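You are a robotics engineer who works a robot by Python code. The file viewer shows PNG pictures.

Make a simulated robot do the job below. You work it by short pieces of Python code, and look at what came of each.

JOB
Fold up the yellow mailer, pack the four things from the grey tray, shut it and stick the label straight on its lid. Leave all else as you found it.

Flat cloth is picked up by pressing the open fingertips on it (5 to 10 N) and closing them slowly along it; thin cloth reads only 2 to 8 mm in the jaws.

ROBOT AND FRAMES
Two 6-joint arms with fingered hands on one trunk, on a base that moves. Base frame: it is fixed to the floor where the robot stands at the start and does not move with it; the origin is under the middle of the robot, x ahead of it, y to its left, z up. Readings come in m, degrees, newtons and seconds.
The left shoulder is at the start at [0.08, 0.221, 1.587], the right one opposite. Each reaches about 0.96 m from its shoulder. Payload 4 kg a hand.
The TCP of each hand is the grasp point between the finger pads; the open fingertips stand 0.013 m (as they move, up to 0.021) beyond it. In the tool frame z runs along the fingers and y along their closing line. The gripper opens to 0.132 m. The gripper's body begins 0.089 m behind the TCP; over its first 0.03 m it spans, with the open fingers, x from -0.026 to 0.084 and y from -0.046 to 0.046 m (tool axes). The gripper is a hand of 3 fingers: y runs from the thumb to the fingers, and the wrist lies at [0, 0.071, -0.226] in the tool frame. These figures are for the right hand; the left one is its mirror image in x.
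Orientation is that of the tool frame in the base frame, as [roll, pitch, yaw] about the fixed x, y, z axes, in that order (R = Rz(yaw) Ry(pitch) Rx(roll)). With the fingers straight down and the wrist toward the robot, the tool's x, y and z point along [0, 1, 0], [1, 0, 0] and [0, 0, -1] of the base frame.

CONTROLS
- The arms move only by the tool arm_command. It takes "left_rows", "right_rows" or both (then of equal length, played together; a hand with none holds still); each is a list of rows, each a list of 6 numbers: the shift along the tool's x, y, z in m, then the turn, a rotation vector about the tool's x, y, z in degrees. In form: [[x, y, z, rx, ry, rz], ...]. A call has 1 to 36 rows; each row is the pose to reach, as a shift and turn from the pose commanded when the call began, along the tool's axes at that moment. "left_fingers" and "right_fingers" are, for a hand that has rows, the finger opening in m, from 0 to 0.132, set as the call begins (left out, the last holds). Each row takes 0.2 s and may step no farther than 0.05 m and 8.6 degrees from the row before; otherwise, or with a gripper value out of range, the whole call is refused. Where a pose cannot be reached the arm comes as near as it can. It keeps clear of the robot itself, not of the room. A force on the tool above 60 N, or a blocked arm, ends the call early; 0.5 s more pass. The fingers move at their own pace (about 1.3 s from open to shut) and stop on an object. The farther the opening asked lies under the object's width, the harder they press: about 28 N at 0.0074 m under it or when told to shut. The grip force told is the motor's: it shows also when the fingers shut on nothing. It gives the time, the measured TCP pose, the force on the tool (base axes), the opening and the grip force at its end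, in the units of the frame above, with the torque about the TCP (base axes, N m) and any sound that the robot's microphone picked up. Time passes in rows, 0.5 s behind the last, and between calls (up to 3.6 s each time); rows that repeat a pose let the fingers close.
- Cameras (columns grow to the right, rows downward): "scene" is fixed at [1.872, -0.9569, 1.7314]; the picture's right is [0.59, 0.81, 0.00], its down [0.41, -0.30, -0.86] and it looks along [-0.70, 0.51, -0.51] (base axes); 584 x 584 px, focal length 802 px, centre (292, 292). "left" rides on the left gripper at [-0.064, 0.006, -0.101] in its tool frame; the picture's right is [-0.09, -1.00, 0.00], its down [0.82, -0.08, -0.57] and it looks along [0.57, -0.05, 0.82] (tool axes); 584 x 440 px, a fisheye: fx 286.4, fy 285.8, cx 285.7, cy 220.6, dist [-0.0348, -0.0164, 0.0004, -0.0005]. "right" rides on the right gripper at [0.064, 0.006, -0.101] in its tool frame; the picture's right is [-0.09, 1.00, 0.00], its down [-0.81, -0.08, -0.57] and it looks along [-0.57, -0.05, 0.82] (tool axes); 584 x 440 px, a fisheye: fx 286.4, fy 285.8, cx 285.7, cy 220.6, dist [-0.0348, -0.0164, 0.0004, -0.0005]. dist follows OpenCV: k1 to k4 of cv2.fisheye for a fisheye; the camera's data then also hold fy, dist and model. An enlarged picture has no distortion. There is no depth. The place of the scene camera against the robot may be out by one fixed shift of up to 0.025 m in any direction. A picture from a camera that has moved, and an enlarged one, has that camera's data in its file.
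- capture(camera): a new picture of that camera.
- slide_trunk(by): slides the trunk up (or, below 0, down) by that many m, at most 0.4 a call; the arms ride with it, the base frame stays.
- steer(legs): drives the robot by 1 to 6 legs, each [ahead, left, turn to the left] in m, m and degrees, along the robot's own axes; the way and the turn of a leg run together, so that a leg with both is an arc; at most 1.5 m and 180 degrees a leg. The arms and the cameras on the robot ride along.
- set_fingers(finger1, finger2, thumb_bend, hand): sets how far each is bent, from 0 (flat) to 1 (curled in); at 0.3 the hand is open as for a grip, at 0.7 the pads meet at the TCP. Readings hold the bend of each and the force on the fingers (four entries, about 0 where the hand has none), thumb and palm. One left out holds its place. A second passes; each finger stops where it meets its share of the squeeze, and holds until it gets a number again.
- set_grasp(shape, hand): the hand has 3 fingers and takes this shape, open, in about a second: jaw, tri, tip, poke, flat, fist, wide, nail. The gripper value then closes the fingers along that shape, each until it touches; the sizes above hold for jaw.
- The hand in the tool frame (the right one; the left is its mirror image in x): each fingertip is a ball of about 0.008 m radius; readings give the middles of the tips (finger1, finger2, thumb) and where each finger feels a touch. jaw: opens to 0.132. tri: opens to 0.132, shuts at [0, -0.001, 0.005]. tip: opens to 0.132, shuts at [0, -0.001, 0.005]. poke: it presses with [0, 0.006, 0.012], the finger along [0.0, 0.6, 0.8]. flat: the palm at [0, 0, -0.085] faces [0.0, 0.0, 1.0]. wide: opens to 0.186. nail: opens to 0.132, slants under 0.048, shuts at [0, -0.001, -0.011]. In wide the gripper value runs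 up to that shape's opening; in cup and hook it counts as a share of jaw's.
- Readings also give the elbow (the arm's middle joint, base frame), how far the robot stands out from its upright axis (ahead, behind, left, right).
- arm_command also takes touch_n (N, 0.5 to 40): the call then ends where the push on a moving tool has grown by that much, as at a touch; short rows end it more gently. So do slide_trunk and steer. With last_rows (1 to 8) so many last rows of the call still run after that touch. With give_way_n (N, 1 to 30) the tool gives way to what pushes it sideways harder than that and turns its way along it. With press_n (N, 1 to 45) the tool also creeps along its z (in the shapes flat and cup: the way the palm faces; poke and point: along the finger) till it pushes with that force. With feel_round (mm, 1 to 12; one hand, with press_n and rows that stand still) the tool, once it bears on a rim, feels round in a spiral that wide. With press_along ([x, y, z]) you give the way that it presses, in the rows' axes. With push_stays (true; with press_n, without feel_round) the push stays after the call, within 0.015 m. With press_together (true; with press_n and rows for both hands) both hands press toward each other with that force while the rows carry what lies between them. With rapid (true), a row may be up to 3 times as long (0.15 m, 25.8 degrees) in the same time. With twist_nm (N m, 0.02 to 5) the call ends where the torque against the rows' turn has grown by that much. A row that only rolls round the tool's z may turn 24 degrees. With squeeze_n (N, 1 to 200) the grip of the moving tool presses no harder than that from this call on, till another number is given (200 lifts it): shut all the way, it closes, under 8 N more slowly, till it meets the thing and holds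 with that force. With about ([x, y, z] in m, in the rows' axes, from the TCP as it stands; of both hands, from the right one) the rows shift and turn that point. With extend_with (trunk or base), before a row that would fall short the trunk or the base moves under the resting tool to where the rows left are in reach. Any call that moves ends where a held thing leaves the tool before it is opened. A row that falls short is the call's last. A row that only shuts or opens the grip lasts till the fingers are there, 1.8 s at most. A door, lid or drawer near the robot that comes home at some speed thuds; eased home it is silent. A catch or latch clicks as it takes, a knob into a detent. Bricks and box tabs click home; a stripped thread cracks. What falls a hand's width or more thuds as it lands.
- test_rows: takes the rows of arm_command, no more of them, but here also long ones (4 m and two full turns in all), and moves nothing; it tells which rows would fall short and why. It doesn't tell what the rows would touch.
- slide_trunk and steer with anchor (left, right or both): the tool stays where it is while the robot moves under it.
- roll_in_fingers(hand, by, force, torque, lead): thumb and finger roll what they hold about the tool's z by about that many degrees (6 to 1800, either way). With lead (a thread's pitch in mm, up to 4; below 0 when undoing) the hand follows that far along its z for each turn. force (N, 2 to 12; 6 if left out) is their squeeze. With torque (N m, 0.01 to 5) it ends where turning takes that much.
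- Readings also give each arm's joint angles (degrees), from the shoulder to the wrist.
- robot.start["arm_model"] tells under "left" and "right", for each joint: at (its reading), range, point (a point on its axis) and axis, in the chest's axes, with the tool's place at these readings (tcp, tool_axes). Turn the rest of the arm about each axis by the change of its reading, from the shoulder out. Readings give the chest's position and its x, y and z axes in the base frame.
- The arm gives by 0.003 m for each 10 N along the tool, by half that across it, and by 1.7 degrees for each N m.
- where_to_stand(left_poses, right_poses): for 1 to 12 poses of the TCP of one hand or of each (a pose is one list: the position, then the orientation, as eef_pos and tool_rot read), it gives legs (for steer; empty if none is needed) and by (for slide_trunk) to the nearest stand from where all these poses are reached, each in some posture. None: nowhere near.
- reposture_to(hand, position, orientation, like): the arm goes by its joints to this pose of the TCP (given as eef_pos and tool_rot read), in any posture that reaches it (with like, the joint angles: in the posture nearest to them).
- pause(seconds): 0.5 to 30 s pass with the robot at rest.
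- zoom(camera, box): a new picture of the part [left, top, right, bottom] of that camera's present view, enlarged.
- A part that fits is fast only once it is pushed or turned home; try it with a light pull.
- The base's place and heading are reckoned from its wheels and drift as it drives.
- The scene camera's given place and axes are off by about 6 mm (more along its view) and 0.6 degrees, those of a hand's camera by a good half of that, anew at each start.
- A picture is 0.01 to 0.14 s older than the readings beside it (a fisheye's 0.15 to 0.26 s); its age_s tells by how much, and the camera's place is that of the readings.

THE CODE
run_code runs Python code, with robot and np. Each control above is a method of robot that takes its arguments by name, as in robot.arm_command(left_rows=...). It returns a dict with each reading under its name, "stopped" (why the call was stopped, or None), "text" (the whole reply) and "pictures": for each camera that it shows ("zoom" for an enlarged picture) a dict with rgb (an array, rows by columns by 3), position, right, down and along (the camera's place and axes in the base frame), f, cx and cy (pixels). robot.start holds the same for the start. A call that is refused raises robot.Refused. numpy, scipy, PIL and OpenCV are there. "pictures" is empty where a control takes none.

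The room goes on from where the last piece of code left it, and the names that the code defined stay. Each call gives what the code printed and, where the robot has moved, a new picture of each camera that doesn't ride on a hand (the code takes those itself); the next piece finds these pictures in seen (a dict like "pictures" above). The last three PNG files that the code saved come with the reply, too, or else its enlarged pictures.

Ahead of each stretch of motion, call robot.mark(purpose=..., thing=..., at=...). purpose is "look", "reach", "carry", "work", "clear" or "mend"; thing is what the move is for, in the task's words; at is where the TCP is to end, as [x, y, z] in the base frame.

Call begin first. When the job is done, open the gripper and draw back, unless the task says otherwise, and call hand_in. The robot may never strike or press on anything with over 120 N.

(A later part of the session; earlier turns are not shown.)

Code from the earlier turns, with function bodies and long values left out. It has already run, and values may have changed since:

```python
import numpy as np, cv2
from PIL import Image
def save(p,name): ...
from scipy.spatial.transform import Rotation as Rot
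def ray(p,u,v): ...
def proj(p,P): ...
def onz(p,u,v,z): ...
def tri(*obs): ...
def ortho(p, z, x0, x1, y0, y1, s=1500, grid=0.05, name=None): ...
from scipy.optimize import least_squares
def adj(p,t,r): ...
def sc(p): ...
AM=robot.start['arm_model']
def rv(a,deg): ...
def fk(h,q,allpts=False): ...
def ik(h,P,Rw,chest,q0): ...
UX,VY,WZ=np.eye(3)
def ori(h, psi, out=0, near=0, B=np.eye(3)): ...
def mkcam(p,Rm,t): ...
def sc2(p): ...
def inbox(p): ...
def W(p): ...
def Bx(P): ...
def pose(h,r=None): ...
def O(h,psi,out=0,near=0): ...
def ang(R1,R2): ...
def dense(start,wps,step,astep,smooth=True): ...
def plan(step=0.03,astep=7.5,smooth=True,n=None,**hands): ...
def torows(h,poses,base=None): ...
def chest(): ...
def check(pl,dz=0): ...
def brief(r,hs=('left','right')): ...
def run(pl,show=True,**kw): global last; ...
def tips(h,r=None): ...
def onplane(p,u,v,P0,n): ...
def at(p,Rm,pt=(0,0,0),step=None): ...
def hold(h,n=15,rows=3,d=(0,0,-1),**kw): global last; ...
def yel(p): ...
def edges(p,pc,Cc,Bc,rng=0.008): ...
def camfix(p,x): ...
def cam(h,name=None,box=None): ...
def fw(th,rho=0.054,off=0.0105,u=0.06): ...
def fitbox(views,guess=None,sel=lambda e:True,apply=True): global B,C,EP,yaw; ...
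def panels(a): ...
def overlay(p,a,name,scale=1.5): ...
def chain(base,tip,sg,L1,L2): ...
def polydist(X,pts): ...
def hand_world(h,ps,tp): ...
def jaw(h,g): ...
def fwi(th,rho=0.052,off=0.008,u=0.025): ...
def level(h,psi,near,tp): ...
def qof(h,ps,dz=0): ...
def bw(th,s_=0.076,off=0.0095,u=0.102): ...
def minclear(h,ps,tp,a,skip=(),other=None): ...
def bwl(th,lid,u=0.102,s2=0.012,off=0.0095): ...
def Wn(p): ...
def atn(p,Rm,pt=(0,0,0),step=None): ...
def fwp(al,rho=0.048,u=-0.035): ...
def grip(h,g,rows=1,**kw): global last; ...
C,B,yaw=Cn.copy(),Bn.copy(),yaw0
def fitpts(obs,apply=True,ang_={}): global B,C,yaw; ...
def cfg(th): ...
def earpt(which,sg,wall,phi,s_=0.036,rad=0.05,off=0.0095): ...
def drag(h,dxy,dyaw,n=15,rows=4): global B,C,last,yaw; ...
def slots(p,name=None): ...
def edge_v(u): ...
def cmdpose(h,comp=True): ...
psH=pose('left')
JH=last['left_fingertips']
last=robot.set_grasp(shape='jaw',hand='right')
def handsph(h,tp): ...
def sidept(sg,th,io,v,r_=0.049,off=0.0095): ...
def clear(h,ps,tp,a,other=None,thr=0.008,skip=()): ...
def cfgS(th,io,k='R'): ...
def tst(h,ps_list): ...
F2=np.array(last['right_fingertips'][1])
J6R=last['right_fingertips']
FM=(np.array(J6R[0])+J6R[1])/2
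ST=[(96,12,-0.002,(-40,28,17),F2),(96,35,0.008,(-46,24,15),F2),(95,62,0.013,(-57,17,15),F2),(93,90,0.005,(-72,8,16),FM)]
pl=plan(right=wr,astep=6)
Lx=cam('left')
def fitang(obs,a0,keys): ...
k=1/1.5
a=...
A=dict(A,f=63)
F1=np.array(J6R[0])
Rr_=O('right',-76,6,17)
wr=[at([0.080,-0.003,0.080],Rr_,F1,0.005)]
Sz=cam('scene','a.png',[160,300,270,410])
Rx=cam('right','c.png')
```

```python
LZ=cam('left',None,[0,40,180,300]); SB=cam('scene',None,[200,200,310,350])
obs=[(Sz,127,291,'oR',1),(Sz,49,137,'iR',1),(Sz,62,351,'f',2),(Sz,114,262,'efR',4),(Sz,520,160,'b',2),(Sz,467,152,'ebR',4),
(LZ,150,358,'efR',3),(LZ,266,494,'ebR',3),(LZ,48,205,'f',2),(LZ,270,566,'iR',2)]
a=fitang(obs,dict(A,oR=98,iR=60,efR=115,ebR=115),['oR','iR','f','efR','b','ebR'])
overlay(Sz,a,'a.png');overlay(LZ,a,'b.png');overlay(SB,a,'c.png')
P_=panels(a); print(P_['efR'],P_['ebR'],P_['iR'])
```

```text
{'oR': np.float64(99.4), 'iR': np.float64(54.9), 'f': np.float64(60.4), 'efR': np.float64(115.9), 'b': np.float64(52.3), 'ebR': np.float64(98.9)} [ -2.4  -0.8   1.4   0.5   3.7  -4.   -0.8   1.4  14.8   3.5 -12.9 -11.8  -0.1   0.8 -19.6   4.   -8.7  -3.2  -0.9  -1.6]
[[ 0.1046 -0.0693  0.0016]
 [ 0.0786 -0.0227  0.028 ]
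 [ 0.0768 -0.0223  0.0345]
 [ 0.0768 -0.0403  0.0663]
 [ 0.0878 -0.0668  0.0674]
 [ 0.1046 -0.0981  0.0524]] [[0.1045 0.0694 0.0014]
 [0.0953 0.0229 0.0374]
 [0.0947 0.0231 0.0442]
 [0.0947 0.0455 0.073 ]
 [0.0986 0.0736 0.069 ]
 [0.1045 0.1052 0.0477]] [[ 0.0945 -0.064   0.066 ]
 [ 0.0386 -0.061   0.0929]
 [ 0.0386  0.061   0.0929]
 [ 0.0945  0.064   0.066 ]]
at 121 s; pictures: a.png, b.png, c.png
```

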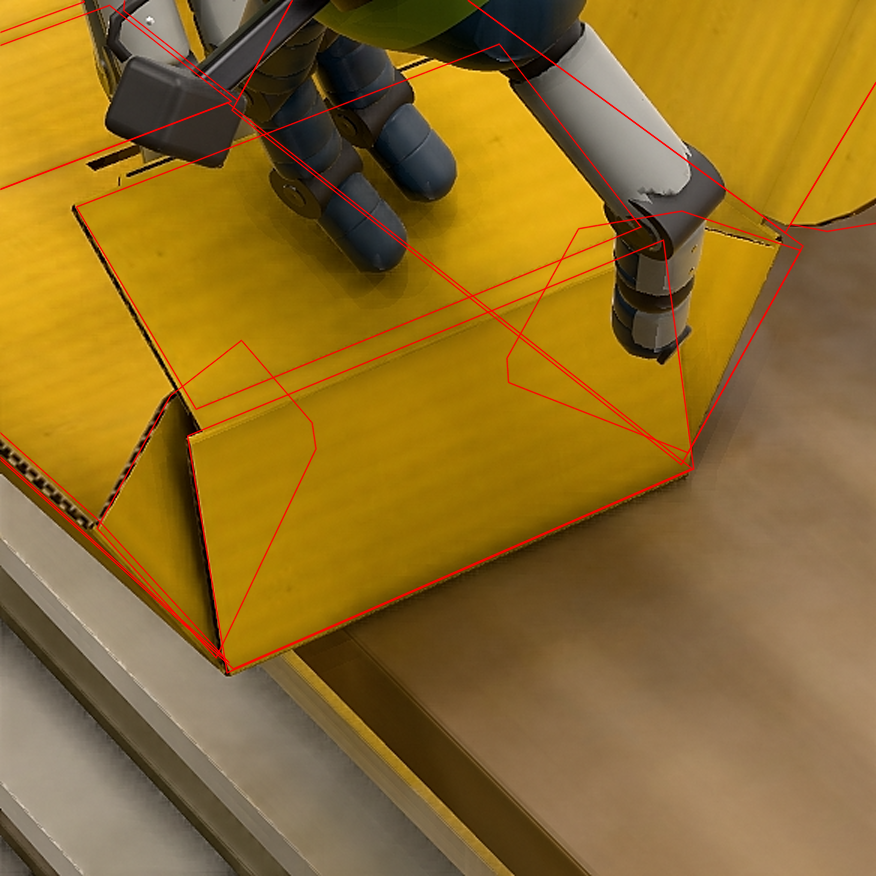

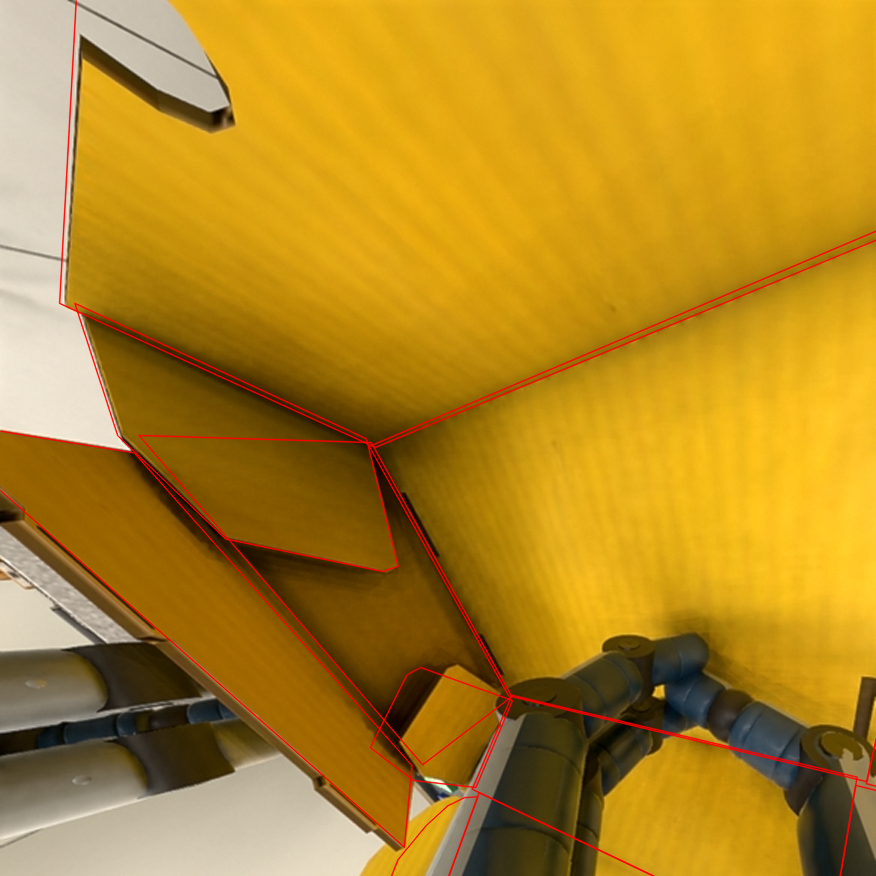

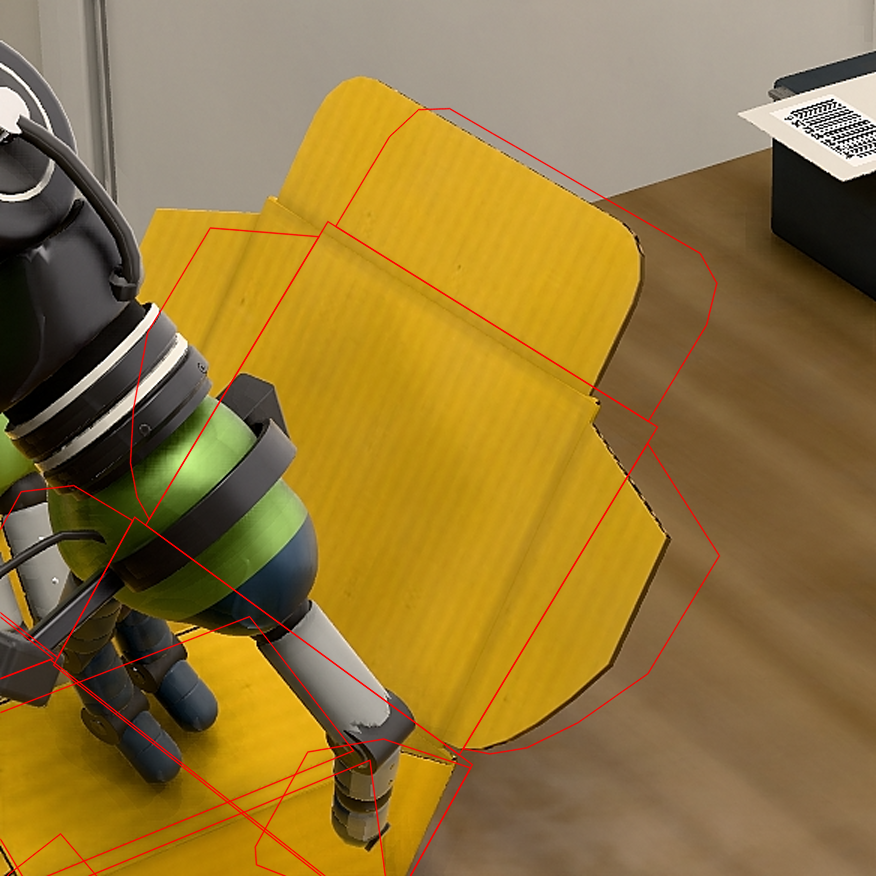

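```python
A=dict(A,f=60,b=60,oR=99,iR=55,efR=116,ebR=112)
def wide(h,g):
    m=1 if h=='right' else -1; z=0.005 if g<=0.132 else 0.005-0.018*((g-0.132)/0.054)**1.3
    return [[m*0.012,g/2+0.008,z],[-m*0.012,g/2+0.008,z],[0,-g/2-0.009,z-0.001]]
def frame2(pf,pt,lean):
    y=np.array(pf)-pt; d=np.linalg.norm(y); y/=d
    z0=np.array([0,0,-1.]); z0=z0-(z0@y)*y; z0/=np.linalg.norm(z0); s_=np.cross(y,z0); 
    if s_[0]<0: s_=-s_
    z=np.cos(np.radians(lean))*z0+np.sin(np.radians(lean))*s_
    return B@np.stack([np.cross(y,z),y,z],1),d
psR=[at(sidept(1,90,io,0.0,0.032),O('right',-80,3,20),F1) for io in(90,135,175)]
AF=dict(A,f=88,b=88,l=0,oR=90,iR=120,efR=90,ebR=90)
def qseed(h,ps,seeds):
    cp,cR=chest(); best=None
    for sd in seeds:
        q,e,mg=ik(h,ps[0],ps[1],(cp,cR),sd)
        if q[5]<0 and -185<q[6]<60 and e<0.002 and (best is None or mg>best[1]): best=(np.round(q),round(mg))
    return best
rs=[]
for var in('thumb back','fingers back'):
  for ub,sb in[(-0.108,0.045),(-0.115,0.05),(-0.108,0.078),(-0.125,0.10),(-0.135,0.12)]:
    for uf in(-0.10,-0.07,-0.04):
        pb=np.array([ub,0.0673+sb*0.035+0.0095,sb]); pf=np.array([uf,-0.0673-0.0017-0.0095,0.048])
        for lean in(30,42,54,66):
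            Rm,d=frame2(pf,pb,lean) if var=='thumb back' else frame2(pb,pf,lean)
            g=d-0.017
            if g>0.175: continue
            tp=wide('left',g); ps=at(pb,Rm,tp[2]) if var=='thumb back' else at(pf,Rm,tp[2])
            nm,X,Rr=hand_world('left',ps,tp); k_=np.array([n[-1]!='T' for n in nm])
            c=min((polydist(X[k_],p)-Rr[k_]).min() for p in panels(AF).values()); c=min(c,(X[:,2]-Rr).min())
            co=min((np.linalg.norm(X[:,None]-X2[None],axis=-1)-Rr[:,None]-R2[None]).min() for _,X2,R2 in[hand_world('right',p,J6R) for p in psR])
            if c>-0.008 and co>0.01:
                b_=qseed('left',ps,[[0,0,0,90,20,-70,-150],[0,0,0,90,0,-100,-20]])
                if b_ and b_[1]>0: rs.append((round(c*1000),round(co*1000),var,ub,sb,uf,lean,round(g,3),b_))
rs.sort(key=lambda r:-r[0])
for r_ in rs[:30]: print(r_)
```

```text
(-4, 122, 'thumb back', -0.115, 0.05, -0.07, 30, np.float64(0.146), (array([  -4.,  -27.,    0.,  115.,   11.,  -39., -153.]), 19))
(-5, 95, 'thumb back', -0.115, 0.05, -0.04, 30, np.float64(0.157), (array([ -15.,  -28.,    0.,  115.,  -13.,  -39., -121.]), 32))
(-5, 97, 'thumb back', -0.115, 0.05, -0.04, 42, np.float64(0.157), (array([  -5.,  -31.,    0.,  111.,   12.,  -26., -140.]), 32))
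(-6, 122, 'thumb back', -0.108, 0.045, -0.07, 30, np.float64(0.144), (array([  -3.,  -26.,    0.,  114.,   14.,  -42., -157.]), 15))
(-6, 91, 'thumb back', -0.108, 0.078, -0.04, 30, np.float64(0.158), (array([ -20.,  -31.,    0.,  116.,  -28.,  -33., -110.]), 31))
(-6, 97, 'thumb back', -0.108, 0.078, -0.04, 42, np.float64(0.158), (array([  -9.,  -33.,    0.,  113.,    4.,  -16., -137.]), 33))
(-6, 108, 'fingers back', -0.108, 0.078, -0.04, 54, np.float64(0.158), (array([  13.,  -14.,    0.,   99.,   50., -112.,   -6.]), 3))
(-6, 108, 'fingers back', -0.108, 0.078, -0.04, 66, np.float64(0.158), (array([  18.,  -12.,    0.,   90.,   56., -114.,  -19.]), 1))
(-7, 96, 'thumb back', -0.108, 0.045, -0.04, 30, np.float64(0.154), (array([ -13.,  -27.,    0.,  114.,   -8.,  -40., -127.]), 33))
(-7, 97, 'thumb back', -0.108, 0.045, -0.04, 42, np.float64(0.154), (array([  -4.,  -30.,    0.,  111.,   18.,  -29., -147.]), 25))
(-7, 116, 'thumb back', -0.108, 0.078, -0.07, 30, np.float64(0.148), (array([  -7.,  -31.,    0.,  117.,    9.,  -28., -155.]), 17))
(-7, 111, 'thumb back', -0.125, 0.1, -0.07, 30, np.float64(0.159), (array([ -13.,  -35.,    0.,  117.,  -21.,  -21., -124.]), 30))
(-7, 86, 'thumb back', -0.125, 0.1, -0.04, 30, np.float64(0.17), (array([-27., -33.,   0., 116., -51., -36., -87.]), 31))
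(-7, 104, 'fingers back', -0.125, 0.1, -0.07, 42, np.float64(0.159), (array([  11.,  -16.,    0.,  108.,   39., -112.,   -3.]), 3))
(-7, 128, 'fingers back', -0.125, 0.1, -0.07, 54, np.float64(0.159), (array([  17.,  -14.,    0.,  101.,   45., -114.,  -16.]), 1))
(-7, 96, 'fingers back', -0.135, 0.12, -0.1, 30, np.float64(0.161), (array([   6.,  -17.,    0.,  115.,   27., -113.,   -1.]), 2))
(-8, 97, 'thumb back', -0.125, 0.1, -0.04, 42, np.float64(0.17), (array([-16., -35.,   0., 113., -50., -15., -83.]), 31))
(-8, 106, 'thumb back', -0.135, 0.12, -0.07, 30, np.float64(0.17), (array([-19., -36.,   0., 117., -52., -21., -93.]), 30))
(-8, 95, 'fingers back', -0.108, 0.078, -0.04, 42, np.float64(0.158), (array([   7.,  -15.,    0.,  105.,   44., -111.,    7.]), 4))
(-8, 85, 'fingers back', -0.125, 0.1, -0.07, 30, np.float64(0.159), (array([   3.,  -16.,    0.,  113.,   32., -112.,   11.]), 3))
(-8, 98, 'fingers back', -0.135, 0.12, -0.07, 42, np.float64(0.17), (array([  10.,  -20.,    0.,  112.,   38., -107.,   -3.]), 8))
at 121 s; pictures: none, as the robot has not moved
```

```python
pl_=cam('left'); pr_=cam('right'); ps_=cam('scene')
def big(p,name,s=1.6):
    Image.fromarray(cv2.resize(p['rgb'],None,fx=s,fy=s,interpolation=cv2.INTER_CUBIC)).save(name)
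big(pl_,'l.png'); big(pr_,'r.png')
uv=proj(ps_,W([0,0.03,0.06])); print(uv)
def scz(name='s.png',c=(0,0.03,0.06),r=105):
    uv=proj(cam('scene'),W(c)); u,v=int(uv[0]),int(uv[1])
    return cam('scene',name,[u-r,v-r,u+r,v+r])
pz=scz()
```

```text
[199.7391 316.3129]
at 121 s; pictures: l.png, r.png, s.png
```

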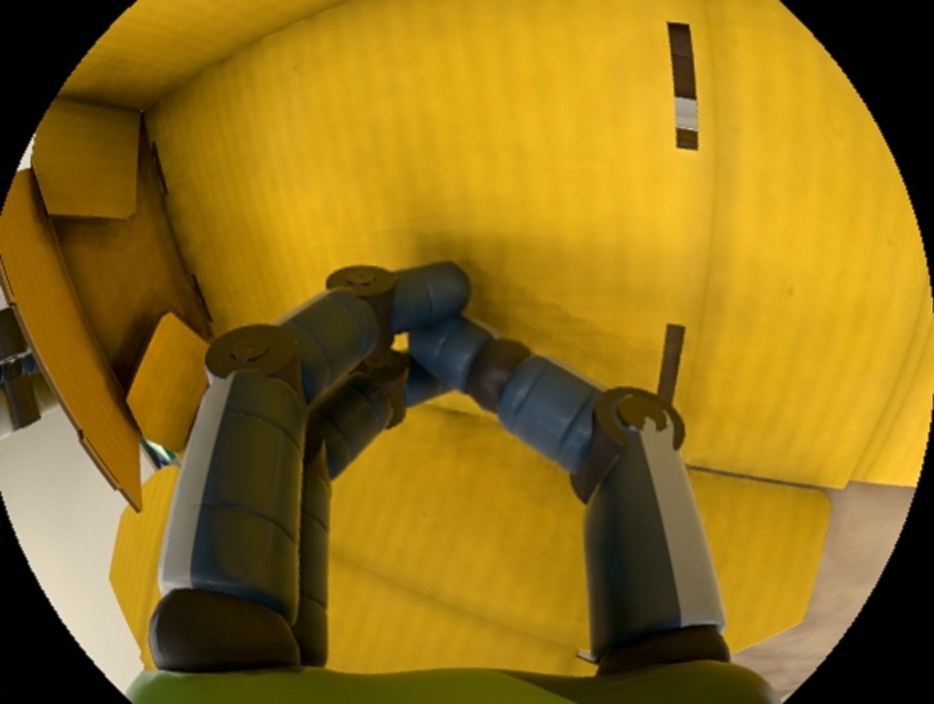

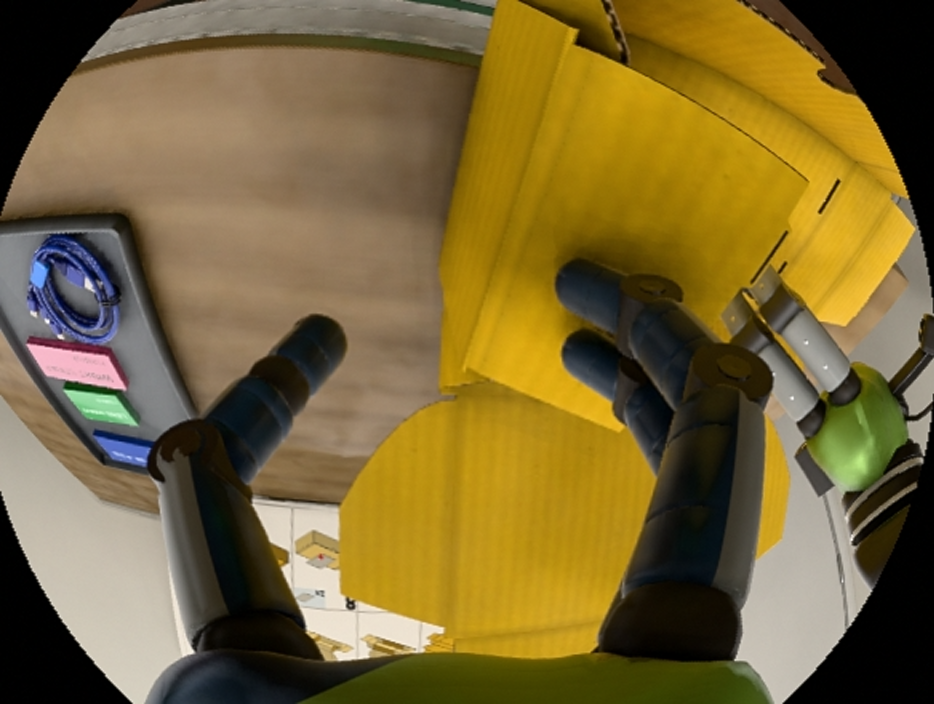

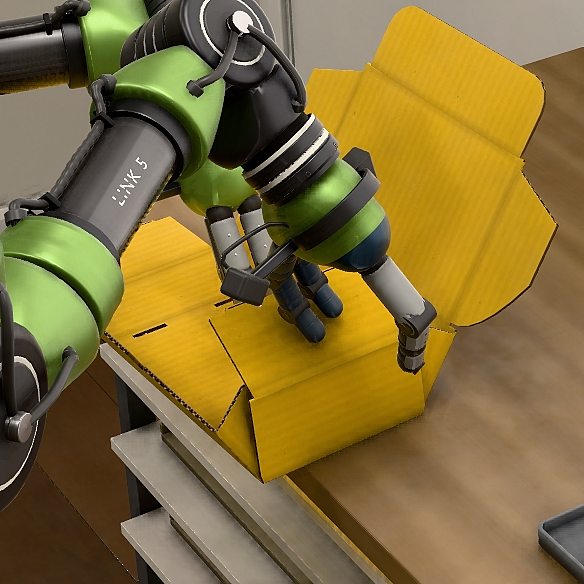

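```python
print(AM['left']['range'])
def FR(lean,yawd=0,roll=0,tf=True):
    # hand from the left end: z points +u (lean from the vertical), y = +v (thumb front) or -v
    L=np.radians(lean); z=np.array([np.sin(L),0,-np.cos(L)]); y=np.array([0,1. if tf else -1.,0])
    R=np.stack([np.cross(y,z),y,z],1)
    return B@rv(WZ,yawd+1e-9)@rv(UX,roll+1e-9)@R
cp,cR=chest()
for tf in (True,False):
  for lean in (45,55,65,75):
    for yw in (0,10,20):
        out=[]
        for p in ([-0.16,0,0.028],[-0.09,0,0.045]):
            best=None
            for sd in ([-10,-20,0,100,-60,-80,0],[0,-25,0,110,10,-40,-150],[-20,-30,0,100,60,-60,-60],[10,-20,0,100,60,-80,20],[-20,-20,0,100,30,-70,-170]):
                q,e,mg=ik('left',W(p),FR(lean,yw,0,tf),(cp,cR),sd)
                if e<0.002 and q[5]<0 and (best is None or mg>best[1]): best=(np.round(q),round(mg))
            out.append(best)
        print(tf,lean,yw,out)
```

```text
[[-107.0, 107.0], [-66.0, 124.0], [0.0, 0.0], [2.0, 147.0], [-164.0, 164.0], [-115.0, 115.0], [-172.0, 172.0]]
True 45 0 [(array([  19.,    3.,    0.,   78.,   26., -134.,  -26.]), -19), (array([   9.,    0.,    0.,   84.,   37., -131.,  -12.]), -16)]
True 45 10 [(array([  22.,   -1.,    0.,   82.,   33., -130.,  -17.]), -15), (array([  11.,   -4.,    0.,   89.,   42., -126.,   -4.]), -11)]
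True 45 20 [(array([  24.,   -5.,    0.,   87.,   39., -126.,  -10.]), -11), (array([  13.,   -8.,    0.,   93.,   47., -121.,    3.]), -6)]
True 55 0 [(array([  23.,    6.,    0.,   69.,   29., -134.,  -34.]), -19), (array([  13.,    2.,    0.,   77.,   41., -131.,  -20.]), -16)]
True 55 10 [(array([  26.,    2.,    0.,   75.,   36., -131.,  -26.]), -16), (array([  15.,   -3.,    0.,   83.,   46., -127.,  -13.]), -12)]
True 55 20 [(array([  29.,   -3.,    0.,   80.,   42., -127.,  -19.]), -12), (array([  17.,   -8.,    0.,   87.,   51., -121.,   -7.]), -6)]
True 65 0 [(array([  25.,   10.,    0.,   58.,   31., -133.,  -43.]), -18), (array([  15.,    5.,    0.,   68.,   43., -132.,  -29.]), -17)]
True 65 10 [(array([  29.,    5.,    0.,   64.,   39., -131.,  -35.]), -16), (array([  18.,   -1.,    0.,   74.,   50., -127.,  -22.]), -12)]
True 65 20 [(array([  32.,   -0.,    0.,   71.,   45., -127.,  -28.]), -12), (array([  21.,   -6.,    0.,   80.,   55., -122.,  -17.]), -7)]
True 75 0 [(array([  27.,   16.,    0.,   41.,   31., -131.,  -53.]), -16), (array([  17.,    9.,    0.,   56.,   45., -131.,  -39.]), -16)]
True 75 10 [(array([  31.,   10.,    0.,   51.,   40., -130.,  -45.]), -15), (array([  21.,    3.,    0.,   63.,   52., -128.,  -33.]), -13)]
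True 75 20 [(array([  34.,    4.,    0.,   59.,   47., -128.,  -38.]), -13), (array([  23.,   -3.,    0.,   70.,   58., -123.,  -27.]), -8)]
False 45 0 [(array([ 29., -17.,   0.,  98.,  58., -66., 152.]), 20), (array([ 13., -21.,   0., 104.,  54., -55., 163.]), 9)]
False 45 10 [(array([ 28., -21.,   0., 101.,  57., -57., 157.]), 15), (array([ 11., -25.,   0., 107.,  51., -44., 172.]), 0)]
False 45 20 [(array([ 27., -26.,   0., 104.,  55., -47., 164.]), 8), (array([   6.,  -29.,    0.,  109.,   41.,  -32., -174.]), -2)]
False 55 0 [(array([ 33., -14.,   0.,  90.,  66., -72., 149.]), 23), (array([ 19., -19.,   0.,  97.,  66., -60., 157.]), 15)]
False 55 10 [(array([ 34., -19.,   0.,  94.,  68., -63., 152.]), 20), (array([ 18., -24.,   0., 100.,  67., -49., 161.]), 11)]
False 55 20 [(array([ 34., -23.,   0.,  97.,  69., -54., 155.]), 17), (array([ 14., -28.,   0., 103.,  66., -36., 166.]), 6)]
False 65 0 [(array([ 37., -10.,   0.,  80.,  74., -77., 147.]), 25), (array([ 24., -16.,   0.,  89.,  76., -66., 153.]), 19)]
False 65 10 [(array([ 38., -15.,   0.,  85.,  76., -70., 148.]), 24), (array([ 23., -21.,   0.,  93.,  79., -56., 154.]), 18)]
False 65 20 [(array([ 39., -20.,   0.,  89.,  80., -61., 149.]), 23), (array([ 21., -26.,   0.,  96.,  83., -44., 153.]), 19)]
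False 75 0 [(array([ 39.,  -6.,   0.,  69.,  81., -82., 145.]), 27), (array([ 26., -13.,   0.,  79.,  85., -71., 149.]), 23)]
False 75 10 [(array([ 41., -11.,   0.,  75.,  84., -75., 146.]), 26), (array([ 27., -18.,   0.,  84.,  90., -62., 149.]), 23)]
False 75 20 [(array([ 43., -17.,   0.,  79.,  88., -67., 145.]), 27), (array([ 25., -23.,   0.,  87.,  96., -52., 146.]), 26)]
at 121 s; pictures: none, as the robot has not moved
```

```python
from scipy.optimize import minimize
def settle(h,ps,tp,a,side,set_w,set_e=0):
    nm,X,Rr=hand_world(h,ps,tp); kw,ke=side,'e'+side+'L'
    sel=np.array([(n.startswith('th') if side=='b' else n[0]=='f') for n in nm]); X=X[sel];Rr=Rr[sel]+0.001; nm=[n for n,s in zip(nm,sel) if s]
    def cons(x):
        P_=panels(dict(a,**{kw:x[0],ke:x[1]})); return np.r_[polydist(X,P_[kw])-Rr,polydist(X,P_[ke])-Rr]*1000
    s=minimize(lambda x:(3.4*(x[0]-set_w)**2+(x[1]-set_e)**2)/100,[a[kw],a.get(ke,0)],constraints={'type':'ineq','fun':cons},method='SLSQP',bounds=[(a[kw]-6,a[kw]+8),(a.get(ke,0)-8,a.get(ke,0)+12)],options=dict(eps=1e-3))
    c=cons(s.x); n=len(X)
    return dict(a,**{kw:s.x[0],ke:s.x[1]}),[nm[i%n]+('/w' if i<n else '/e') for i in np.where(c<0.15)[0]]
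def simL(keys,a,sets=(62,62),n=6,verbose=True):
    for k0,k1 in zip(keys[:-1],keys[1:]):
        for s_ in np.linspace(0,1,n+1)[1:]:
            k=np.array(k0)+(np.array(k1)-k0)*s_
            tp=wide('left',k[4]); Rm=FR(k[3],0,0,False); ps=at(k[:3],Rm,[0,0,tp[0][2]])
            a,cf=settle('left',ps,tp,a,'f',sets[0]); a,cb=settle('left',ps,tp,a,'b',sets[1])
            if verbose and (abs(s_-0.5)<1e-6 or s_==1):
                print(np.round(k,3),'f %.0f ef %.0f b %.0f eb %.0f'%(a['f'],a['efL'],a['b'],a['ebL']),cf,cb,'|',clear('left',ps,tp,a,thr=0.008,skip=()))
    return a
keys=[(-0.20,-0.002,0.026,52,0.186),(-0.168,-0.002,0.026,52,0.186),(-0.160,-0.002,0.034,52,0.15),(-0.135,-0.002,0.036,52,0.165),(-0.112,-0.002,0.038,52,0.17),(-0.106,-0.002,0.042,52,0.142)]
a_=simL(keys,dict(A,efL=0,ebL=0))
```

```text
[-0.184 -0.002  0.026 52.     0.186] f 62 ef -0 b 62 eb -0 [] [] | 
[-0.168 -0.002  0.026 52.     0.186] f 62 ef 1 b 62 eb -0 ['f2d/e'] [] | f2d/efL:1 thd/ebL:2 f2T/efL:8
[-0.164 -0.002  0.03  52.     0.168] f 64 ef 9 b 63 eb 7 ['f2d/e'] ['thd/e'] | f2d/efL:1 thd/ebL:1 f2T/efL:7 thT/ebL:7
[-0.16  -0.002  0.034 52.     0.15 ] f 67 ef 17 b 65 eb 15 ['f2d/e'] ['thd/e'] | thd/ebL:1 f2d/efL:1 f2T/efL:5 thT/ebL:5
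[-0.148 -0.002  0.035 52.     0.158] f 68 ef 18 b 66 eb 19 ['f2d/e'] ['thd/e'] | thd/ebL:1 f2d/efL:1 f1d/efL:6 f2T/efL:6
[-0.135 -0.002  0.036 52.     0.165] f 71 ef 24 b 69 eb 23 ['f2d/e'] ['thd/e'] | f2d/efL:1 thd/ebL:1 f1p/efL:2 thp/ebL:6 f2p/efL:7 f1d/efL:7
[-0.124 -0.002  0.037 52.     0.168] f 76 ef 28 b 71 eb 28 ['f1p/e', 'f2d/e'] ['thd/e'] | thd/ebL:1 f1p/efL:1 f2d/efL:1 f2p/efL:3 thp/ebL:3
[-0.112 -0.002  0.038 52.     0.17 ] f 79 ef 33 b 74 eb 33 ['f1p/e', 'f2p/e'] ['thp/e'] | thp/ebL:1 f2p/efL:1 f1p/efL:1 f2d/efL:1 thd/ebL:2 f2d/f:6 thd/b:7
[-0.109 -0.002  0.04  52.     0.156] f 81 ef 34 b 79 eb 33 ['f2d/w', 'f1p/e', 'f2d/e'] ['thd/e'] | f1p/efL:1 f2d/f:1 thd/ebL:1 f2d/efL:1 thT/b:3 thT/ebL:3 thp/ebL:3
[-0.106 -0.002  0.042 52.     0.142] f 88 ef 30 b 88 eb 24 ['f2d/w', 'f1p/e', 'f2d/e'] ['thd/e', 'thd/e'] | f2d/efL:1 thd/ebL:1 f1p/efL:1 f2d/f:1 thT/ebL:2 thT/b:2 thd/b:2
at 121 s; pictures: none, as the robot has not moved
```

```python
ps_=cam('scene'); big(ps_,'s.png',1.6)
def jpath(h,qs,n_per):
    cp,cR=chest(); out=[]
    from scipy.interpolate import PchipInterpolator
    qs=np.array(qs,float); t=np.r_[0,np.cumsum(n_per)]
    f=PchipInterpolator(t,qs)
    for x in np.arange(1,t[-1]+1):
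        p,R=fk(h,f(x)); out.append((cp+cR@p,cR@R))
    return out,f(np.arange(1,t[-1]+1))
def qik(h,ps,seed): 
    q,e,mg=ik(h,ps[0],ps[1],chest(),seed); assert e<0.002,(q,e); return q
P0,R0=pose('left'); q0=np.array(last['left_joint angles'],float)
cp,cR=chest(); p_,R_=fk('left',q0); print('fk err',cp+cR@p_-P0,ang(cR@R_,R0))
q0=qik('left',(P0,R0),q0)
up=(W([-0.085,0.012,0.075]),rv(WZ,-3)@R0); q1=qik('left',up,q0)
pre=at([-0.205,-0.002,0.034],FR(52,0,0,False),[0,0,-0.013]); q3=qik('left',pre,[33,-14,0,90,66,-72,149])
pre2=at([-0.215,-0.004,0.075],FR(48,8,0,False),[0,0,-0.013]); q2=qik('left',pre2,q3)
print(q0,q1,q2,q3)
qm=(q1+q2)/2; qm[1]+=0; 
ps,qq=jpath('left',[q0,q1,q2,q3],[3,31,2])
Pr,Rr_=pose('right')
for i,(P,Rm) in enumerate(ps):
    g=min(0.132,0.012*i)
    print(i,np.round(Bx(P),3),round(ang(Rm,ps[i-1][1] if i else R0),1),np.round(qq[i]),clear('left',(P,Rm),jaw('left',g),A,other=('right',(Pr,Rr_),last['right_fingertips']),thr=0.02))
```

```text
fk err [-0.0009 -0.002   0.0021] 0.19385020614841164
[-17.9857  -6.5491   0.      97.8159 -14.1606 -88.3769 -81.9831] [-12.548  -10.2679   0.     112.3357 -13.6547 -96.846  -92.721 ] [ 39.3965 -17.5521   0.     103.4544  58.6916 -72.2655 156.0988] [ 38.2661 -11.8607   0.      89.7386  63.5106 -75.8344 147.1905]
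0 [-0.062  0.024  0.037] 2.0 [-16.  -8.   0. 104. -14. -92. -87.] 
1 [-0.074  0.017  0.064] 1.4 [-14.  -9.   0. 110. -14. -95. -91.] 
2 [-0.085  0.012  0.075] 0.4 [-13. -10.   0. 112. -14. -97. -93.] 
3 [-0.094  0.012  0.073] 2.5 [-11. -11.   0. 112. -13. -97. -92.] 
4 [-0.102  0.014  0.071] 4.0 [ -9. -11.   0. 112. -13. -97. -90.] 
5 [-0.109  0.019  0.069] 5.4 [ -7. -12.   0. 112. -12. -96. -86.] 
6 [-0.117  0.027  0.069] 6.7 [ -5. -12.   0. 112. -11. -96. -81.] 
7 [-0.125  0.036  0.068] 7.9 [ -3. -12.   0. 112.  -9. -95. -75.] 
8 [-0.135  0.047  0.069] 9.0 [ -1. -13.   0. 112.  -8. -94. -68.] 
9 [-0.147  0.059  0.07 ] 10.1 [  2. -13.   0. 112.  -6. -94. -60.] 
10 [-0.162  0.072  0.072] 11.0 [  4. -14.   0. 112.  -4. -93. -52.] f2T/wL:11 thT/iL:16 thT/table:18 f2d/wL:19
11 [-0.179  0.083  0.074] 11.8 [  6. -14.   0. 112.  -2. -92. -42.] f2T/wL:-1 f2d/wL:8 f1T/wL:10 thT/iL:12 thT/table:14 f1d/wL:19 thd/iL:19
12 [-0.2    0.092  0.076] 12.6 [  8. -14.   0. 112.   0. -91. -32.] f1T/wL:4 thT/iL:11 f1d/wL:13 thT/table:13 thd/iL:19
13 [-0.223  0.098  0.077] 13.2 [ 10. -15.   0. 112.   2. -90. -21.] thT/iL:10 thT/table:12 thd/iL:18 thd/table:20
14 [-0.247  0.101  0.077] 13.7 [ 13. -15.   0. 112.   5. -89. -10.] thT/iL:10 thT/table:12 thd/iL:17 thd/table:19
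15 [-0.272  0.098  0.076] 14.1 [ 15. -15.   0. 111.   7. -88.   2.] thT/table:11 thT/iL:12 thd/table:18 thd/iL:18
16 [-0.295  0.092  0.073] 14.4 [ 17. -15.   0. 111.  10. -86.  14.] thT/table:10 thd/table:17 thT/iL:17
17 [-0.315  0.081  0.068] 14.6 [ 19. -16.   0. 111.  13. -85.  26.] thT/table:8 thd/table:16
18 [-0.33   0.066  0.061] 14.7 [ 21. -16.   0. 111.  16. -84.  38.] thT/table:7 thd/table:15
19 [-0.341  0.05   0.053] 14.6 [ 23. -16.   0. 110.  19. -83.  50.] thT/table:5 thd/table:13
20 [-0.345  0.033  0.045] 14.5 [ 25. -16.   0. 110.  22. -82.  62.] thT/table:4 thd/table:13
21 [-0.344  0.017  0.037] 14.2 [ 27. -17.   0. 110.  25. -80.  73.] thT/table:3 thd/table:12
22 [-0.338  0.002  0.03 ] 13.8 [ 29. -17.   0. 109.  28. -79.  84.] thT/table:3 thd/table:12
23 [-0.327 -0.009  0.025] 13.4 [ 31. -17.   0. 109.  31. -78.  95.] thT/table:5 thd/table:14
24 [-0.313 -0.018  0.022] 12.8 [ 32. -17.   0. 109.  34. -77. 105.] thT/table:7 thd/table:16
25 [-0.298 -0.022  0.022] 12.1 [ 34. -17.   0. 108.  37. -76. 115.] thT/table:10 thT/iL:17 thd/table:20
26 [-0.282 -0.024  0.024] 11.2 [ 35. -17.   0. 108.  40. -75. 124.] thT/table:15 thT/iL:17
27 [-0.267 -0.023  0.029] 10.3 [ 36. -17.   0. 107.  43. -75. 132.] thT/iL:20
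28 [-0.253 -0.021  0.035] 9.3 [ 37. -17.   0. 107.  45. -74. 139.] 
29 [-0.24  -0.017  0.042] 8.2 [ 38. -17.   0. 106.  48. -73. 145.] 
30 [-0.229 -0.013  0.049] 7.0 [ 38. -17.   0. 106.  51. -73. 150.] 
31 [-0.22  -0.009  0.056] 5.7 [ 39. -18.   0. 105.  54. -73. 153.] 
32 [-0.212 -0.005  0.062] 4.3 [ 39. -18.   0. 104.  56. -72. 155.] 
33 [-0.205 -0.003  0.066] 3.0 [ 39. -18.   0. 103.  59. -72. 156.] 
34 [-0.2   -0.002  0.051] 3.6 [ 39. -15.   0.  98.  61. -74. 153.] f2T/efL:19
35 [-0.195 -0.002  0.026] 5.5 [ 38. -12.   0.  90.  64. -76. 147.] f2T/efL:8 f1T/iL:10 f1d/iL:14 thT/ebL:15 f2d/efL:17 thT/iL:17 thT/table:17
at 121 s; pictures: s.png
```

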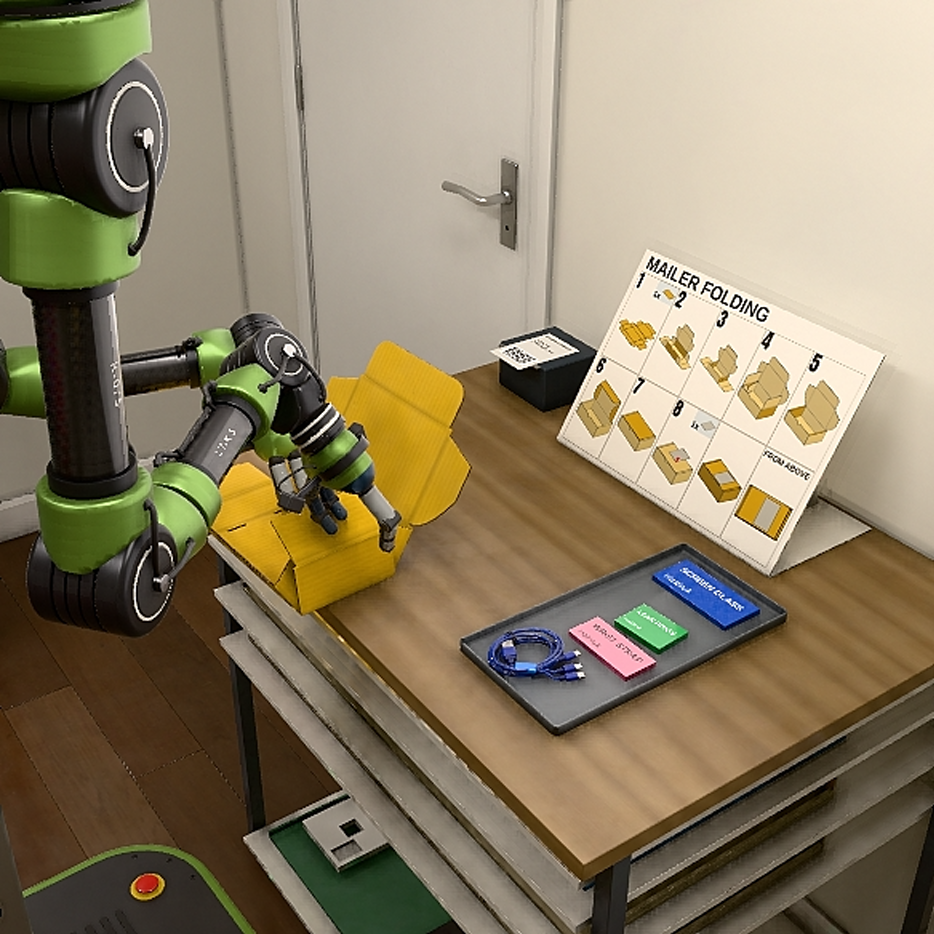

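```python
from scipy.interpolate import PchipInterpolator
def resample(Ps,Rs,astep=8.3,step=0.035):
    Ps=np.array(Ps); d=[0]
    for i in range(1,len(Ps)): d.append(d[-1]+max(ang(Rs[i-1],Rs[i])/astep,np.linalg.norm(Ps[i]-Ps[i-1])/step,1e-6))
    from scipy.spatial.transform import Slerp
    N=int(np.ceil(d[-1])); s=np.linspace(0,d[-1],N+1)[1:]; s[-1]=d[-1]
    R_=Slerp(d,Rot.from_matrix(np.array(Rs)))(s).as_matrix()
    return [(np.array([np.interp(x,d,Ps[:,k]) for k in range(3)]),R) for x,R in zip(s,R_)]
pre=at([-0.205,-0.002,0.034],FR(52,0,0,False),[0,0,-0.013]); q3=qik('left',pre,[33,-14,0,90,66,-72,149])
N=200; t=np.linspace(0,1,N+1)
sp=np.clip((t-0.06)/0.9,0,1)
Rs=[cR@fk('left',q0+(q3-q0)*x)[1] for x in sp]
Pk=PchipInterpolator([0,0.07,0.16,0.45,0.85,1],np.array([Bx(P0),[-0.075,0.012,0.06],[-0.12,0.0,0.10],[-0.20,0.0,0.115],[-0.215,-0.003,0.075],Bx(pre[0])]))
Ps=[W(p) for p in Pk(t)]
pl={'left':resample(Ps,Rs)}
q=q0
for i,(P,Rm) in enumerate(pl['left']):
    g=min(0.132,0.02*(i+1)); q,e,mg=ik('left',P,Rm,(cp,cR),q)
    print(i,np.round(Bx(P),3),np.round(q),round(mg),clear('left',(P,Rm),jaw('left',g),A,other=('right',(Pr,Rr_),last['right_fingertips']),thr=0.02))
print(tst('left',pl['left'][:36]))
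```

```text
0 [-0.062  0.019  0.039] [-16.  -9.   0. 105. -14. -93. -85.] 22 thT/base:19
1 [-0.076  0.012  0.061] [-14. -11.   0. 111. -13. -96. -84.] 19 
2 [-0.088  0.007  0.076] [-10. -14.   0. 115. -11. -97. -80.] 18 
3 [-0.102  0.003  0.089] [ -7. -16.   0. 119.  -8. -98. -75.] 17 
4 [-0.115  0.     0.098] [ -3. -18.   0. 121.  -6. -99. -70.] 16 
5 [-0.125 -0.     0.101] [ -0. -20.   0. 123.  -4. -99. -65.] 16 
6 [-0.134 -0.     0.104] [  2. -21.   0. 124.  -2. -99. -59.] 16 
7 [-0.143  0.     0.106] [  5. -23.   0. 124.   0. -99. -53.] 16 
8 [-0.152  0.     0.108] [  7. -24.   0. 125.   2. -99. -47.] 16 
9 [-0.16  -0.     0.109] [  8. -25.   0. 126.   5. -99. -41.] 16 
10 [-0.168  0.     0.111] [ 10. -26.   0. 126.   7. -99. -34.] 16 
11 [-0.175  0.     0.112] [ 11. -27.   0. 127.   9. -99. -27.] 16 
12 [-0.182 -0.     0.113] [ 12. -27.   0. 127.  11. -99. -19.] 16 
13 [-0.188  0.     0.114] [  12.  -27.    0.  128.   13. -100.  -11.] 15 
14 [-0.193 -0.     0.114] [  12.  -28.    0.  128.   15. -100.   -3.] 15 
15 [-0.197 -0.     0.115] [ 12. -28.   0. 128.  17. -99.   6.] 16 
16 [-0.199  0.     0.115] [ 11. -27.   0. 128.  19. -99.  15.] 16 
17 [-0.201 -0.     0.115] [ 11. -27.   0. 128.  21. -99.  24.] 16 
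18 [-0.203 -0.     0.115] [ 10. -27.   0. 128.  23. -98.  33.] 17 
19 [-0.204 -0.     0.114] [ 10. -26.   0. 128.  25. -98.  41.] 17 
20 [-0.205 -0.     0.113] [ 10. -25.   0. 128.  27. -97.  50.] 18 
21 [-0.207 -0.001  0.111] [ 10. -24.   0. 127.  29. -97.  58.] 18 
22 [-0.208 -0.001  0.109] [ 11. -23.   0. 127.  31. -96.  66.] 19 
23 [-0.209 -0.001  0.107] [ 12. -22.   0. 126.  32. -96.  73.] 19 
24 [-0.21  -0.001  0.105] [ 13. -21.   0. 125.  34. -95.  80.] 20 
25 [-0.211 -0.002  0.103] [ 14. -20.   0. 123.  36. -94.  87.] 21 
26 [-0.212 -0.002  0.1  ] [ 16. -19.   0. 122.  38. -93.  94.] 22 
27 [-0.213 -0.002  0.097] [ 18. -18.   0. 121.  40. -93. 100.] 22 
28 [-0.213 -0.002  0.093] [ 19. -17.   0. 119.  42. -92. 106.] 23 
29 [-0.214 -0.003  0.09 ] [ 22. -16.   0. 117.  44. -91. 112.] 24 
30 [-0.214 -0.003  0.087] [ 24. -15.   0. 115.  46. -90. 117.] 25 
31 [-0.215 -0.003  0.083] [ 26. -14.   0. 113.  48. -89. 123.] 26 
32 [-0.215 -0.003  0.079] [ 28. -14.   0. 111.  50. -87. 127.] 28 
33 [-0.215 -0.003  0.075] [ 31. -13.   0. 108.  52. -86. 132.] 29 
34 [-0.214 -0.003  0.07 ] [ 33. -13.   0. 105.  54. -85. 137.] 30 
35 [-0.212 -0.003  0.063] [ 35. -12.   0. 102.  57. -83. 141.] 31 
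36 [-0.209 -0.003  0.055] [ 37. -12.   0.  99.  59. -81. 144.] 28 
37 [-0.204 -0.003  0.046] [ 39. -12.   0.  95.  61. -79. 148.] 24 
38 [-0.195 -0.002  0.026] [ 38. -12.   0.  90.  64. -76. 147.] 25 f2T/efL:8 f1T/iL:10 f1d/iL:14 thT/ebL:15 f2d/efL:17 thT/iL:17 thT/table:17
left hand would fall short: row 24, 25, 26, 27, 28, 29, 30, 31, 32, 33, 34, 35, 36 (row 24: joint 5 at its end (1 is at the shoulder); short by 0.002 m and 278.0 degrees; another posture of the arm reaches the last pose; with exte
at 121 s; pictures: scene
```

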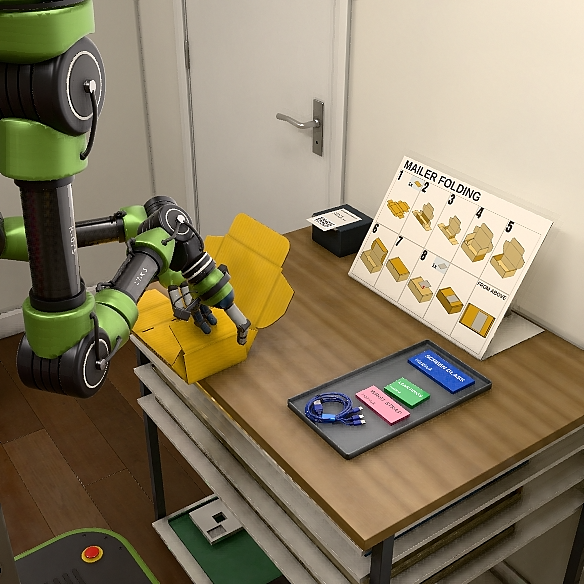

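```python
def torows(h,ps,base=None):
    P0,R0=base if base is not None else cmdpose(h); rows=[]; prev=np.zeros(3)
    for P,Rm in ps:
        r=Rot.from_matrix(R0.T@Rm).as_rotvec(); a=np.linalg.norm(r)
        if a>1e-6:
            r2=r*(a-2*np.pi)/a
            if np.linalg.norm(r2-prev)<np.linalg.norm(r-prev): r=r2
        prev=r; rows.append([float(x) for x in np.r_[R0.T@(P-P0),np.degrees(r)]])
    return rows
pl={'left':resample(Ps,Rs,astep=11,step=0.03)}
rows=np.array(torows('left',pl['left'])); print(len(rows),np.round(np.linalg.norm(np.diff(rows[:,3:],axis=0),axis=1),1)); print(np.round(rows[[0,-1]],3))
print(robot.test_rows(left_rows=rows.tolist())['text'])
```

```text
30 [ 2.7 11.  11.  11.  11.  11.  11.  11.  11.  11.  11.  11.  11.1 11.1 11.2 11.3 11.4 11.7 12.  12.5 13.1 14.1 15.4 17.3 19.7 22.9 27.  31.7 14.9]
[[  -0.008    0.011   -0.04     0.      -0.       0.   ]
 [  -0.058   -0.105   -0.091   56.423  -75.586 -262.81 ]]
every row is in reach
left fingertips at the last pose, as now bent (base frame): [[0.503, -0.35, 0.822], [0.518, -0.347, 0.84], [0.507, -0.349, 0.833]]
at 121 s; pictures: scene
```

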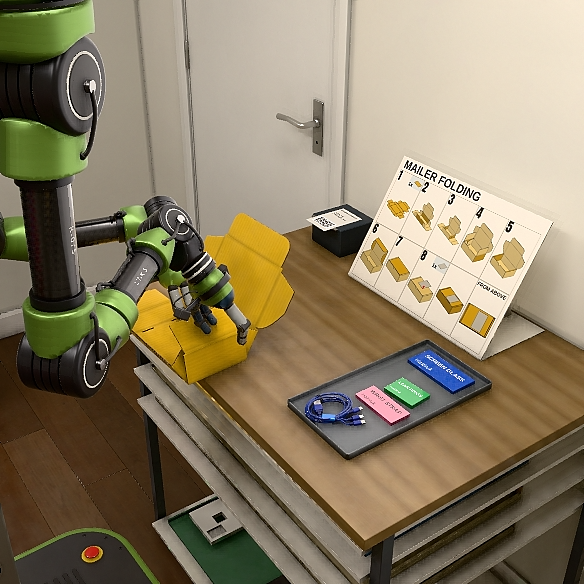

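```python
k=int(0.90*N)
pl={'left':resample(Ps[:k+1],Rs[:k+1],astep=10,step=0.03)}
rows=np.array(torows('left',pl['left'])); print(len(rows),np.round(np.linalg.norm(np.diff(rows[:,3:],axis=0),axis=1),1), Bx(pl['left'][-1][0]))
for i,(P,Rm) in enumerate(pl['left']):
    c=clear('left',(P,Rm),jaw('left',min(0.132,0.03*(i+1))),A,other=('right',(Pr,Rr_),last['right_fingertips']),thr=0.015)
    if c: print(i,c)
print('wide:',clear('left',pl['left'][-1],wide('left',0.186),A,thr=0.02))
print(tst('left',pl['left']))
```

```text
31 [ 1.9  9.7  9.7  9.7  9.7  9.7  9.7  9.7  9.7  9.7  9.7  9.7  9.7  9.8  9.8  9.8  9.9 10.  10.1 10.3 10.5 10.8 11.3 11.9 12.7 13.8 15.2 17.1 19.5 22.5] [-0.2118 -0.0029  0.0629]
0 thT/base:12 thT/table:14
wide: 
every row is in reach
at 121 s; pictures: scene
```

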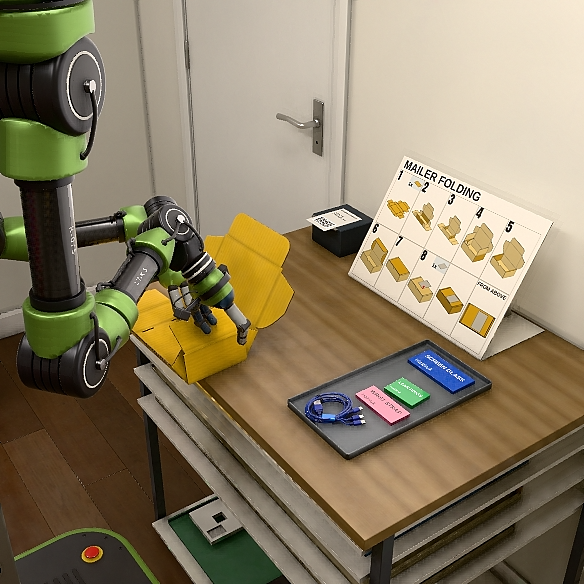

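```python
robot.mark(purpose='reach',thing='front and back walls of the yellow mailer',at=[float(x) for x in pl['left'][-1][0]])
run(pl,left_fingers=0.132,rapid=True)
print(last['left_joint angles'])
if not last['stopped']:
    last=robot.set_grasp(shape='wide',hand='left'); brief(last); print(last['left_fingertips']); print(tips('left'),tips('right'))
pl_=cam('left'); overlay(pl_,A,'l.png',1.6); pr_=cam('right'); overlay(pr_,A,'r.png',1.6); pz=scz(); overlay(pz,A,'s.png',1.5)
```

```text
left tcp [-0.2096 -0.0059  0.0671] F [-0.4013  0.4989 -1.4   ] w 0.1317 ff [0.1, 0.0, 0.0, 0.0, 0.1, 0.0]
t 128.7 stopped None ["left joints allow a turn about the tool's z of: [50.0, -20.0]"]
[35.5, -13.7, 0.0, 104.4, 56.5, -83.6, 140.6]
left tcp [-0.2095 -0.0059  0.0671] F [ 0.0029 -1.1     0.6   ] w 0.1829 ff [0.0, 0.0, 0.0, 0.0, 0.1, 0.0]
right tcp [0.1145 0.0174 0.087 ] F [-0.0987 -0.5003 -0.2   ] w 0.0618 ff [0.0, 0.3, 0.0, 0.0, 0.1, 0.0]
t 129.6 stopped None []
[[-0.0121, 0.1021, -0.0121], [0.0125, 0.1018, -0.0116], [-0.0003, -0.0998, -0.0122]]
[[-0.2511 -0.1003  0.0595]
 [-0.232  -0.1064  0.0738]
 [-0.1924  0.0913  0.0863]] [[ 0.0791 -0.0026  0.0796]
 [ 0.0729  0.02    0.0867]
 [ 0.1533  0.0297  0.082 ]]
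at 130 s; pictures: scene, l.png, r.png, s.png
```

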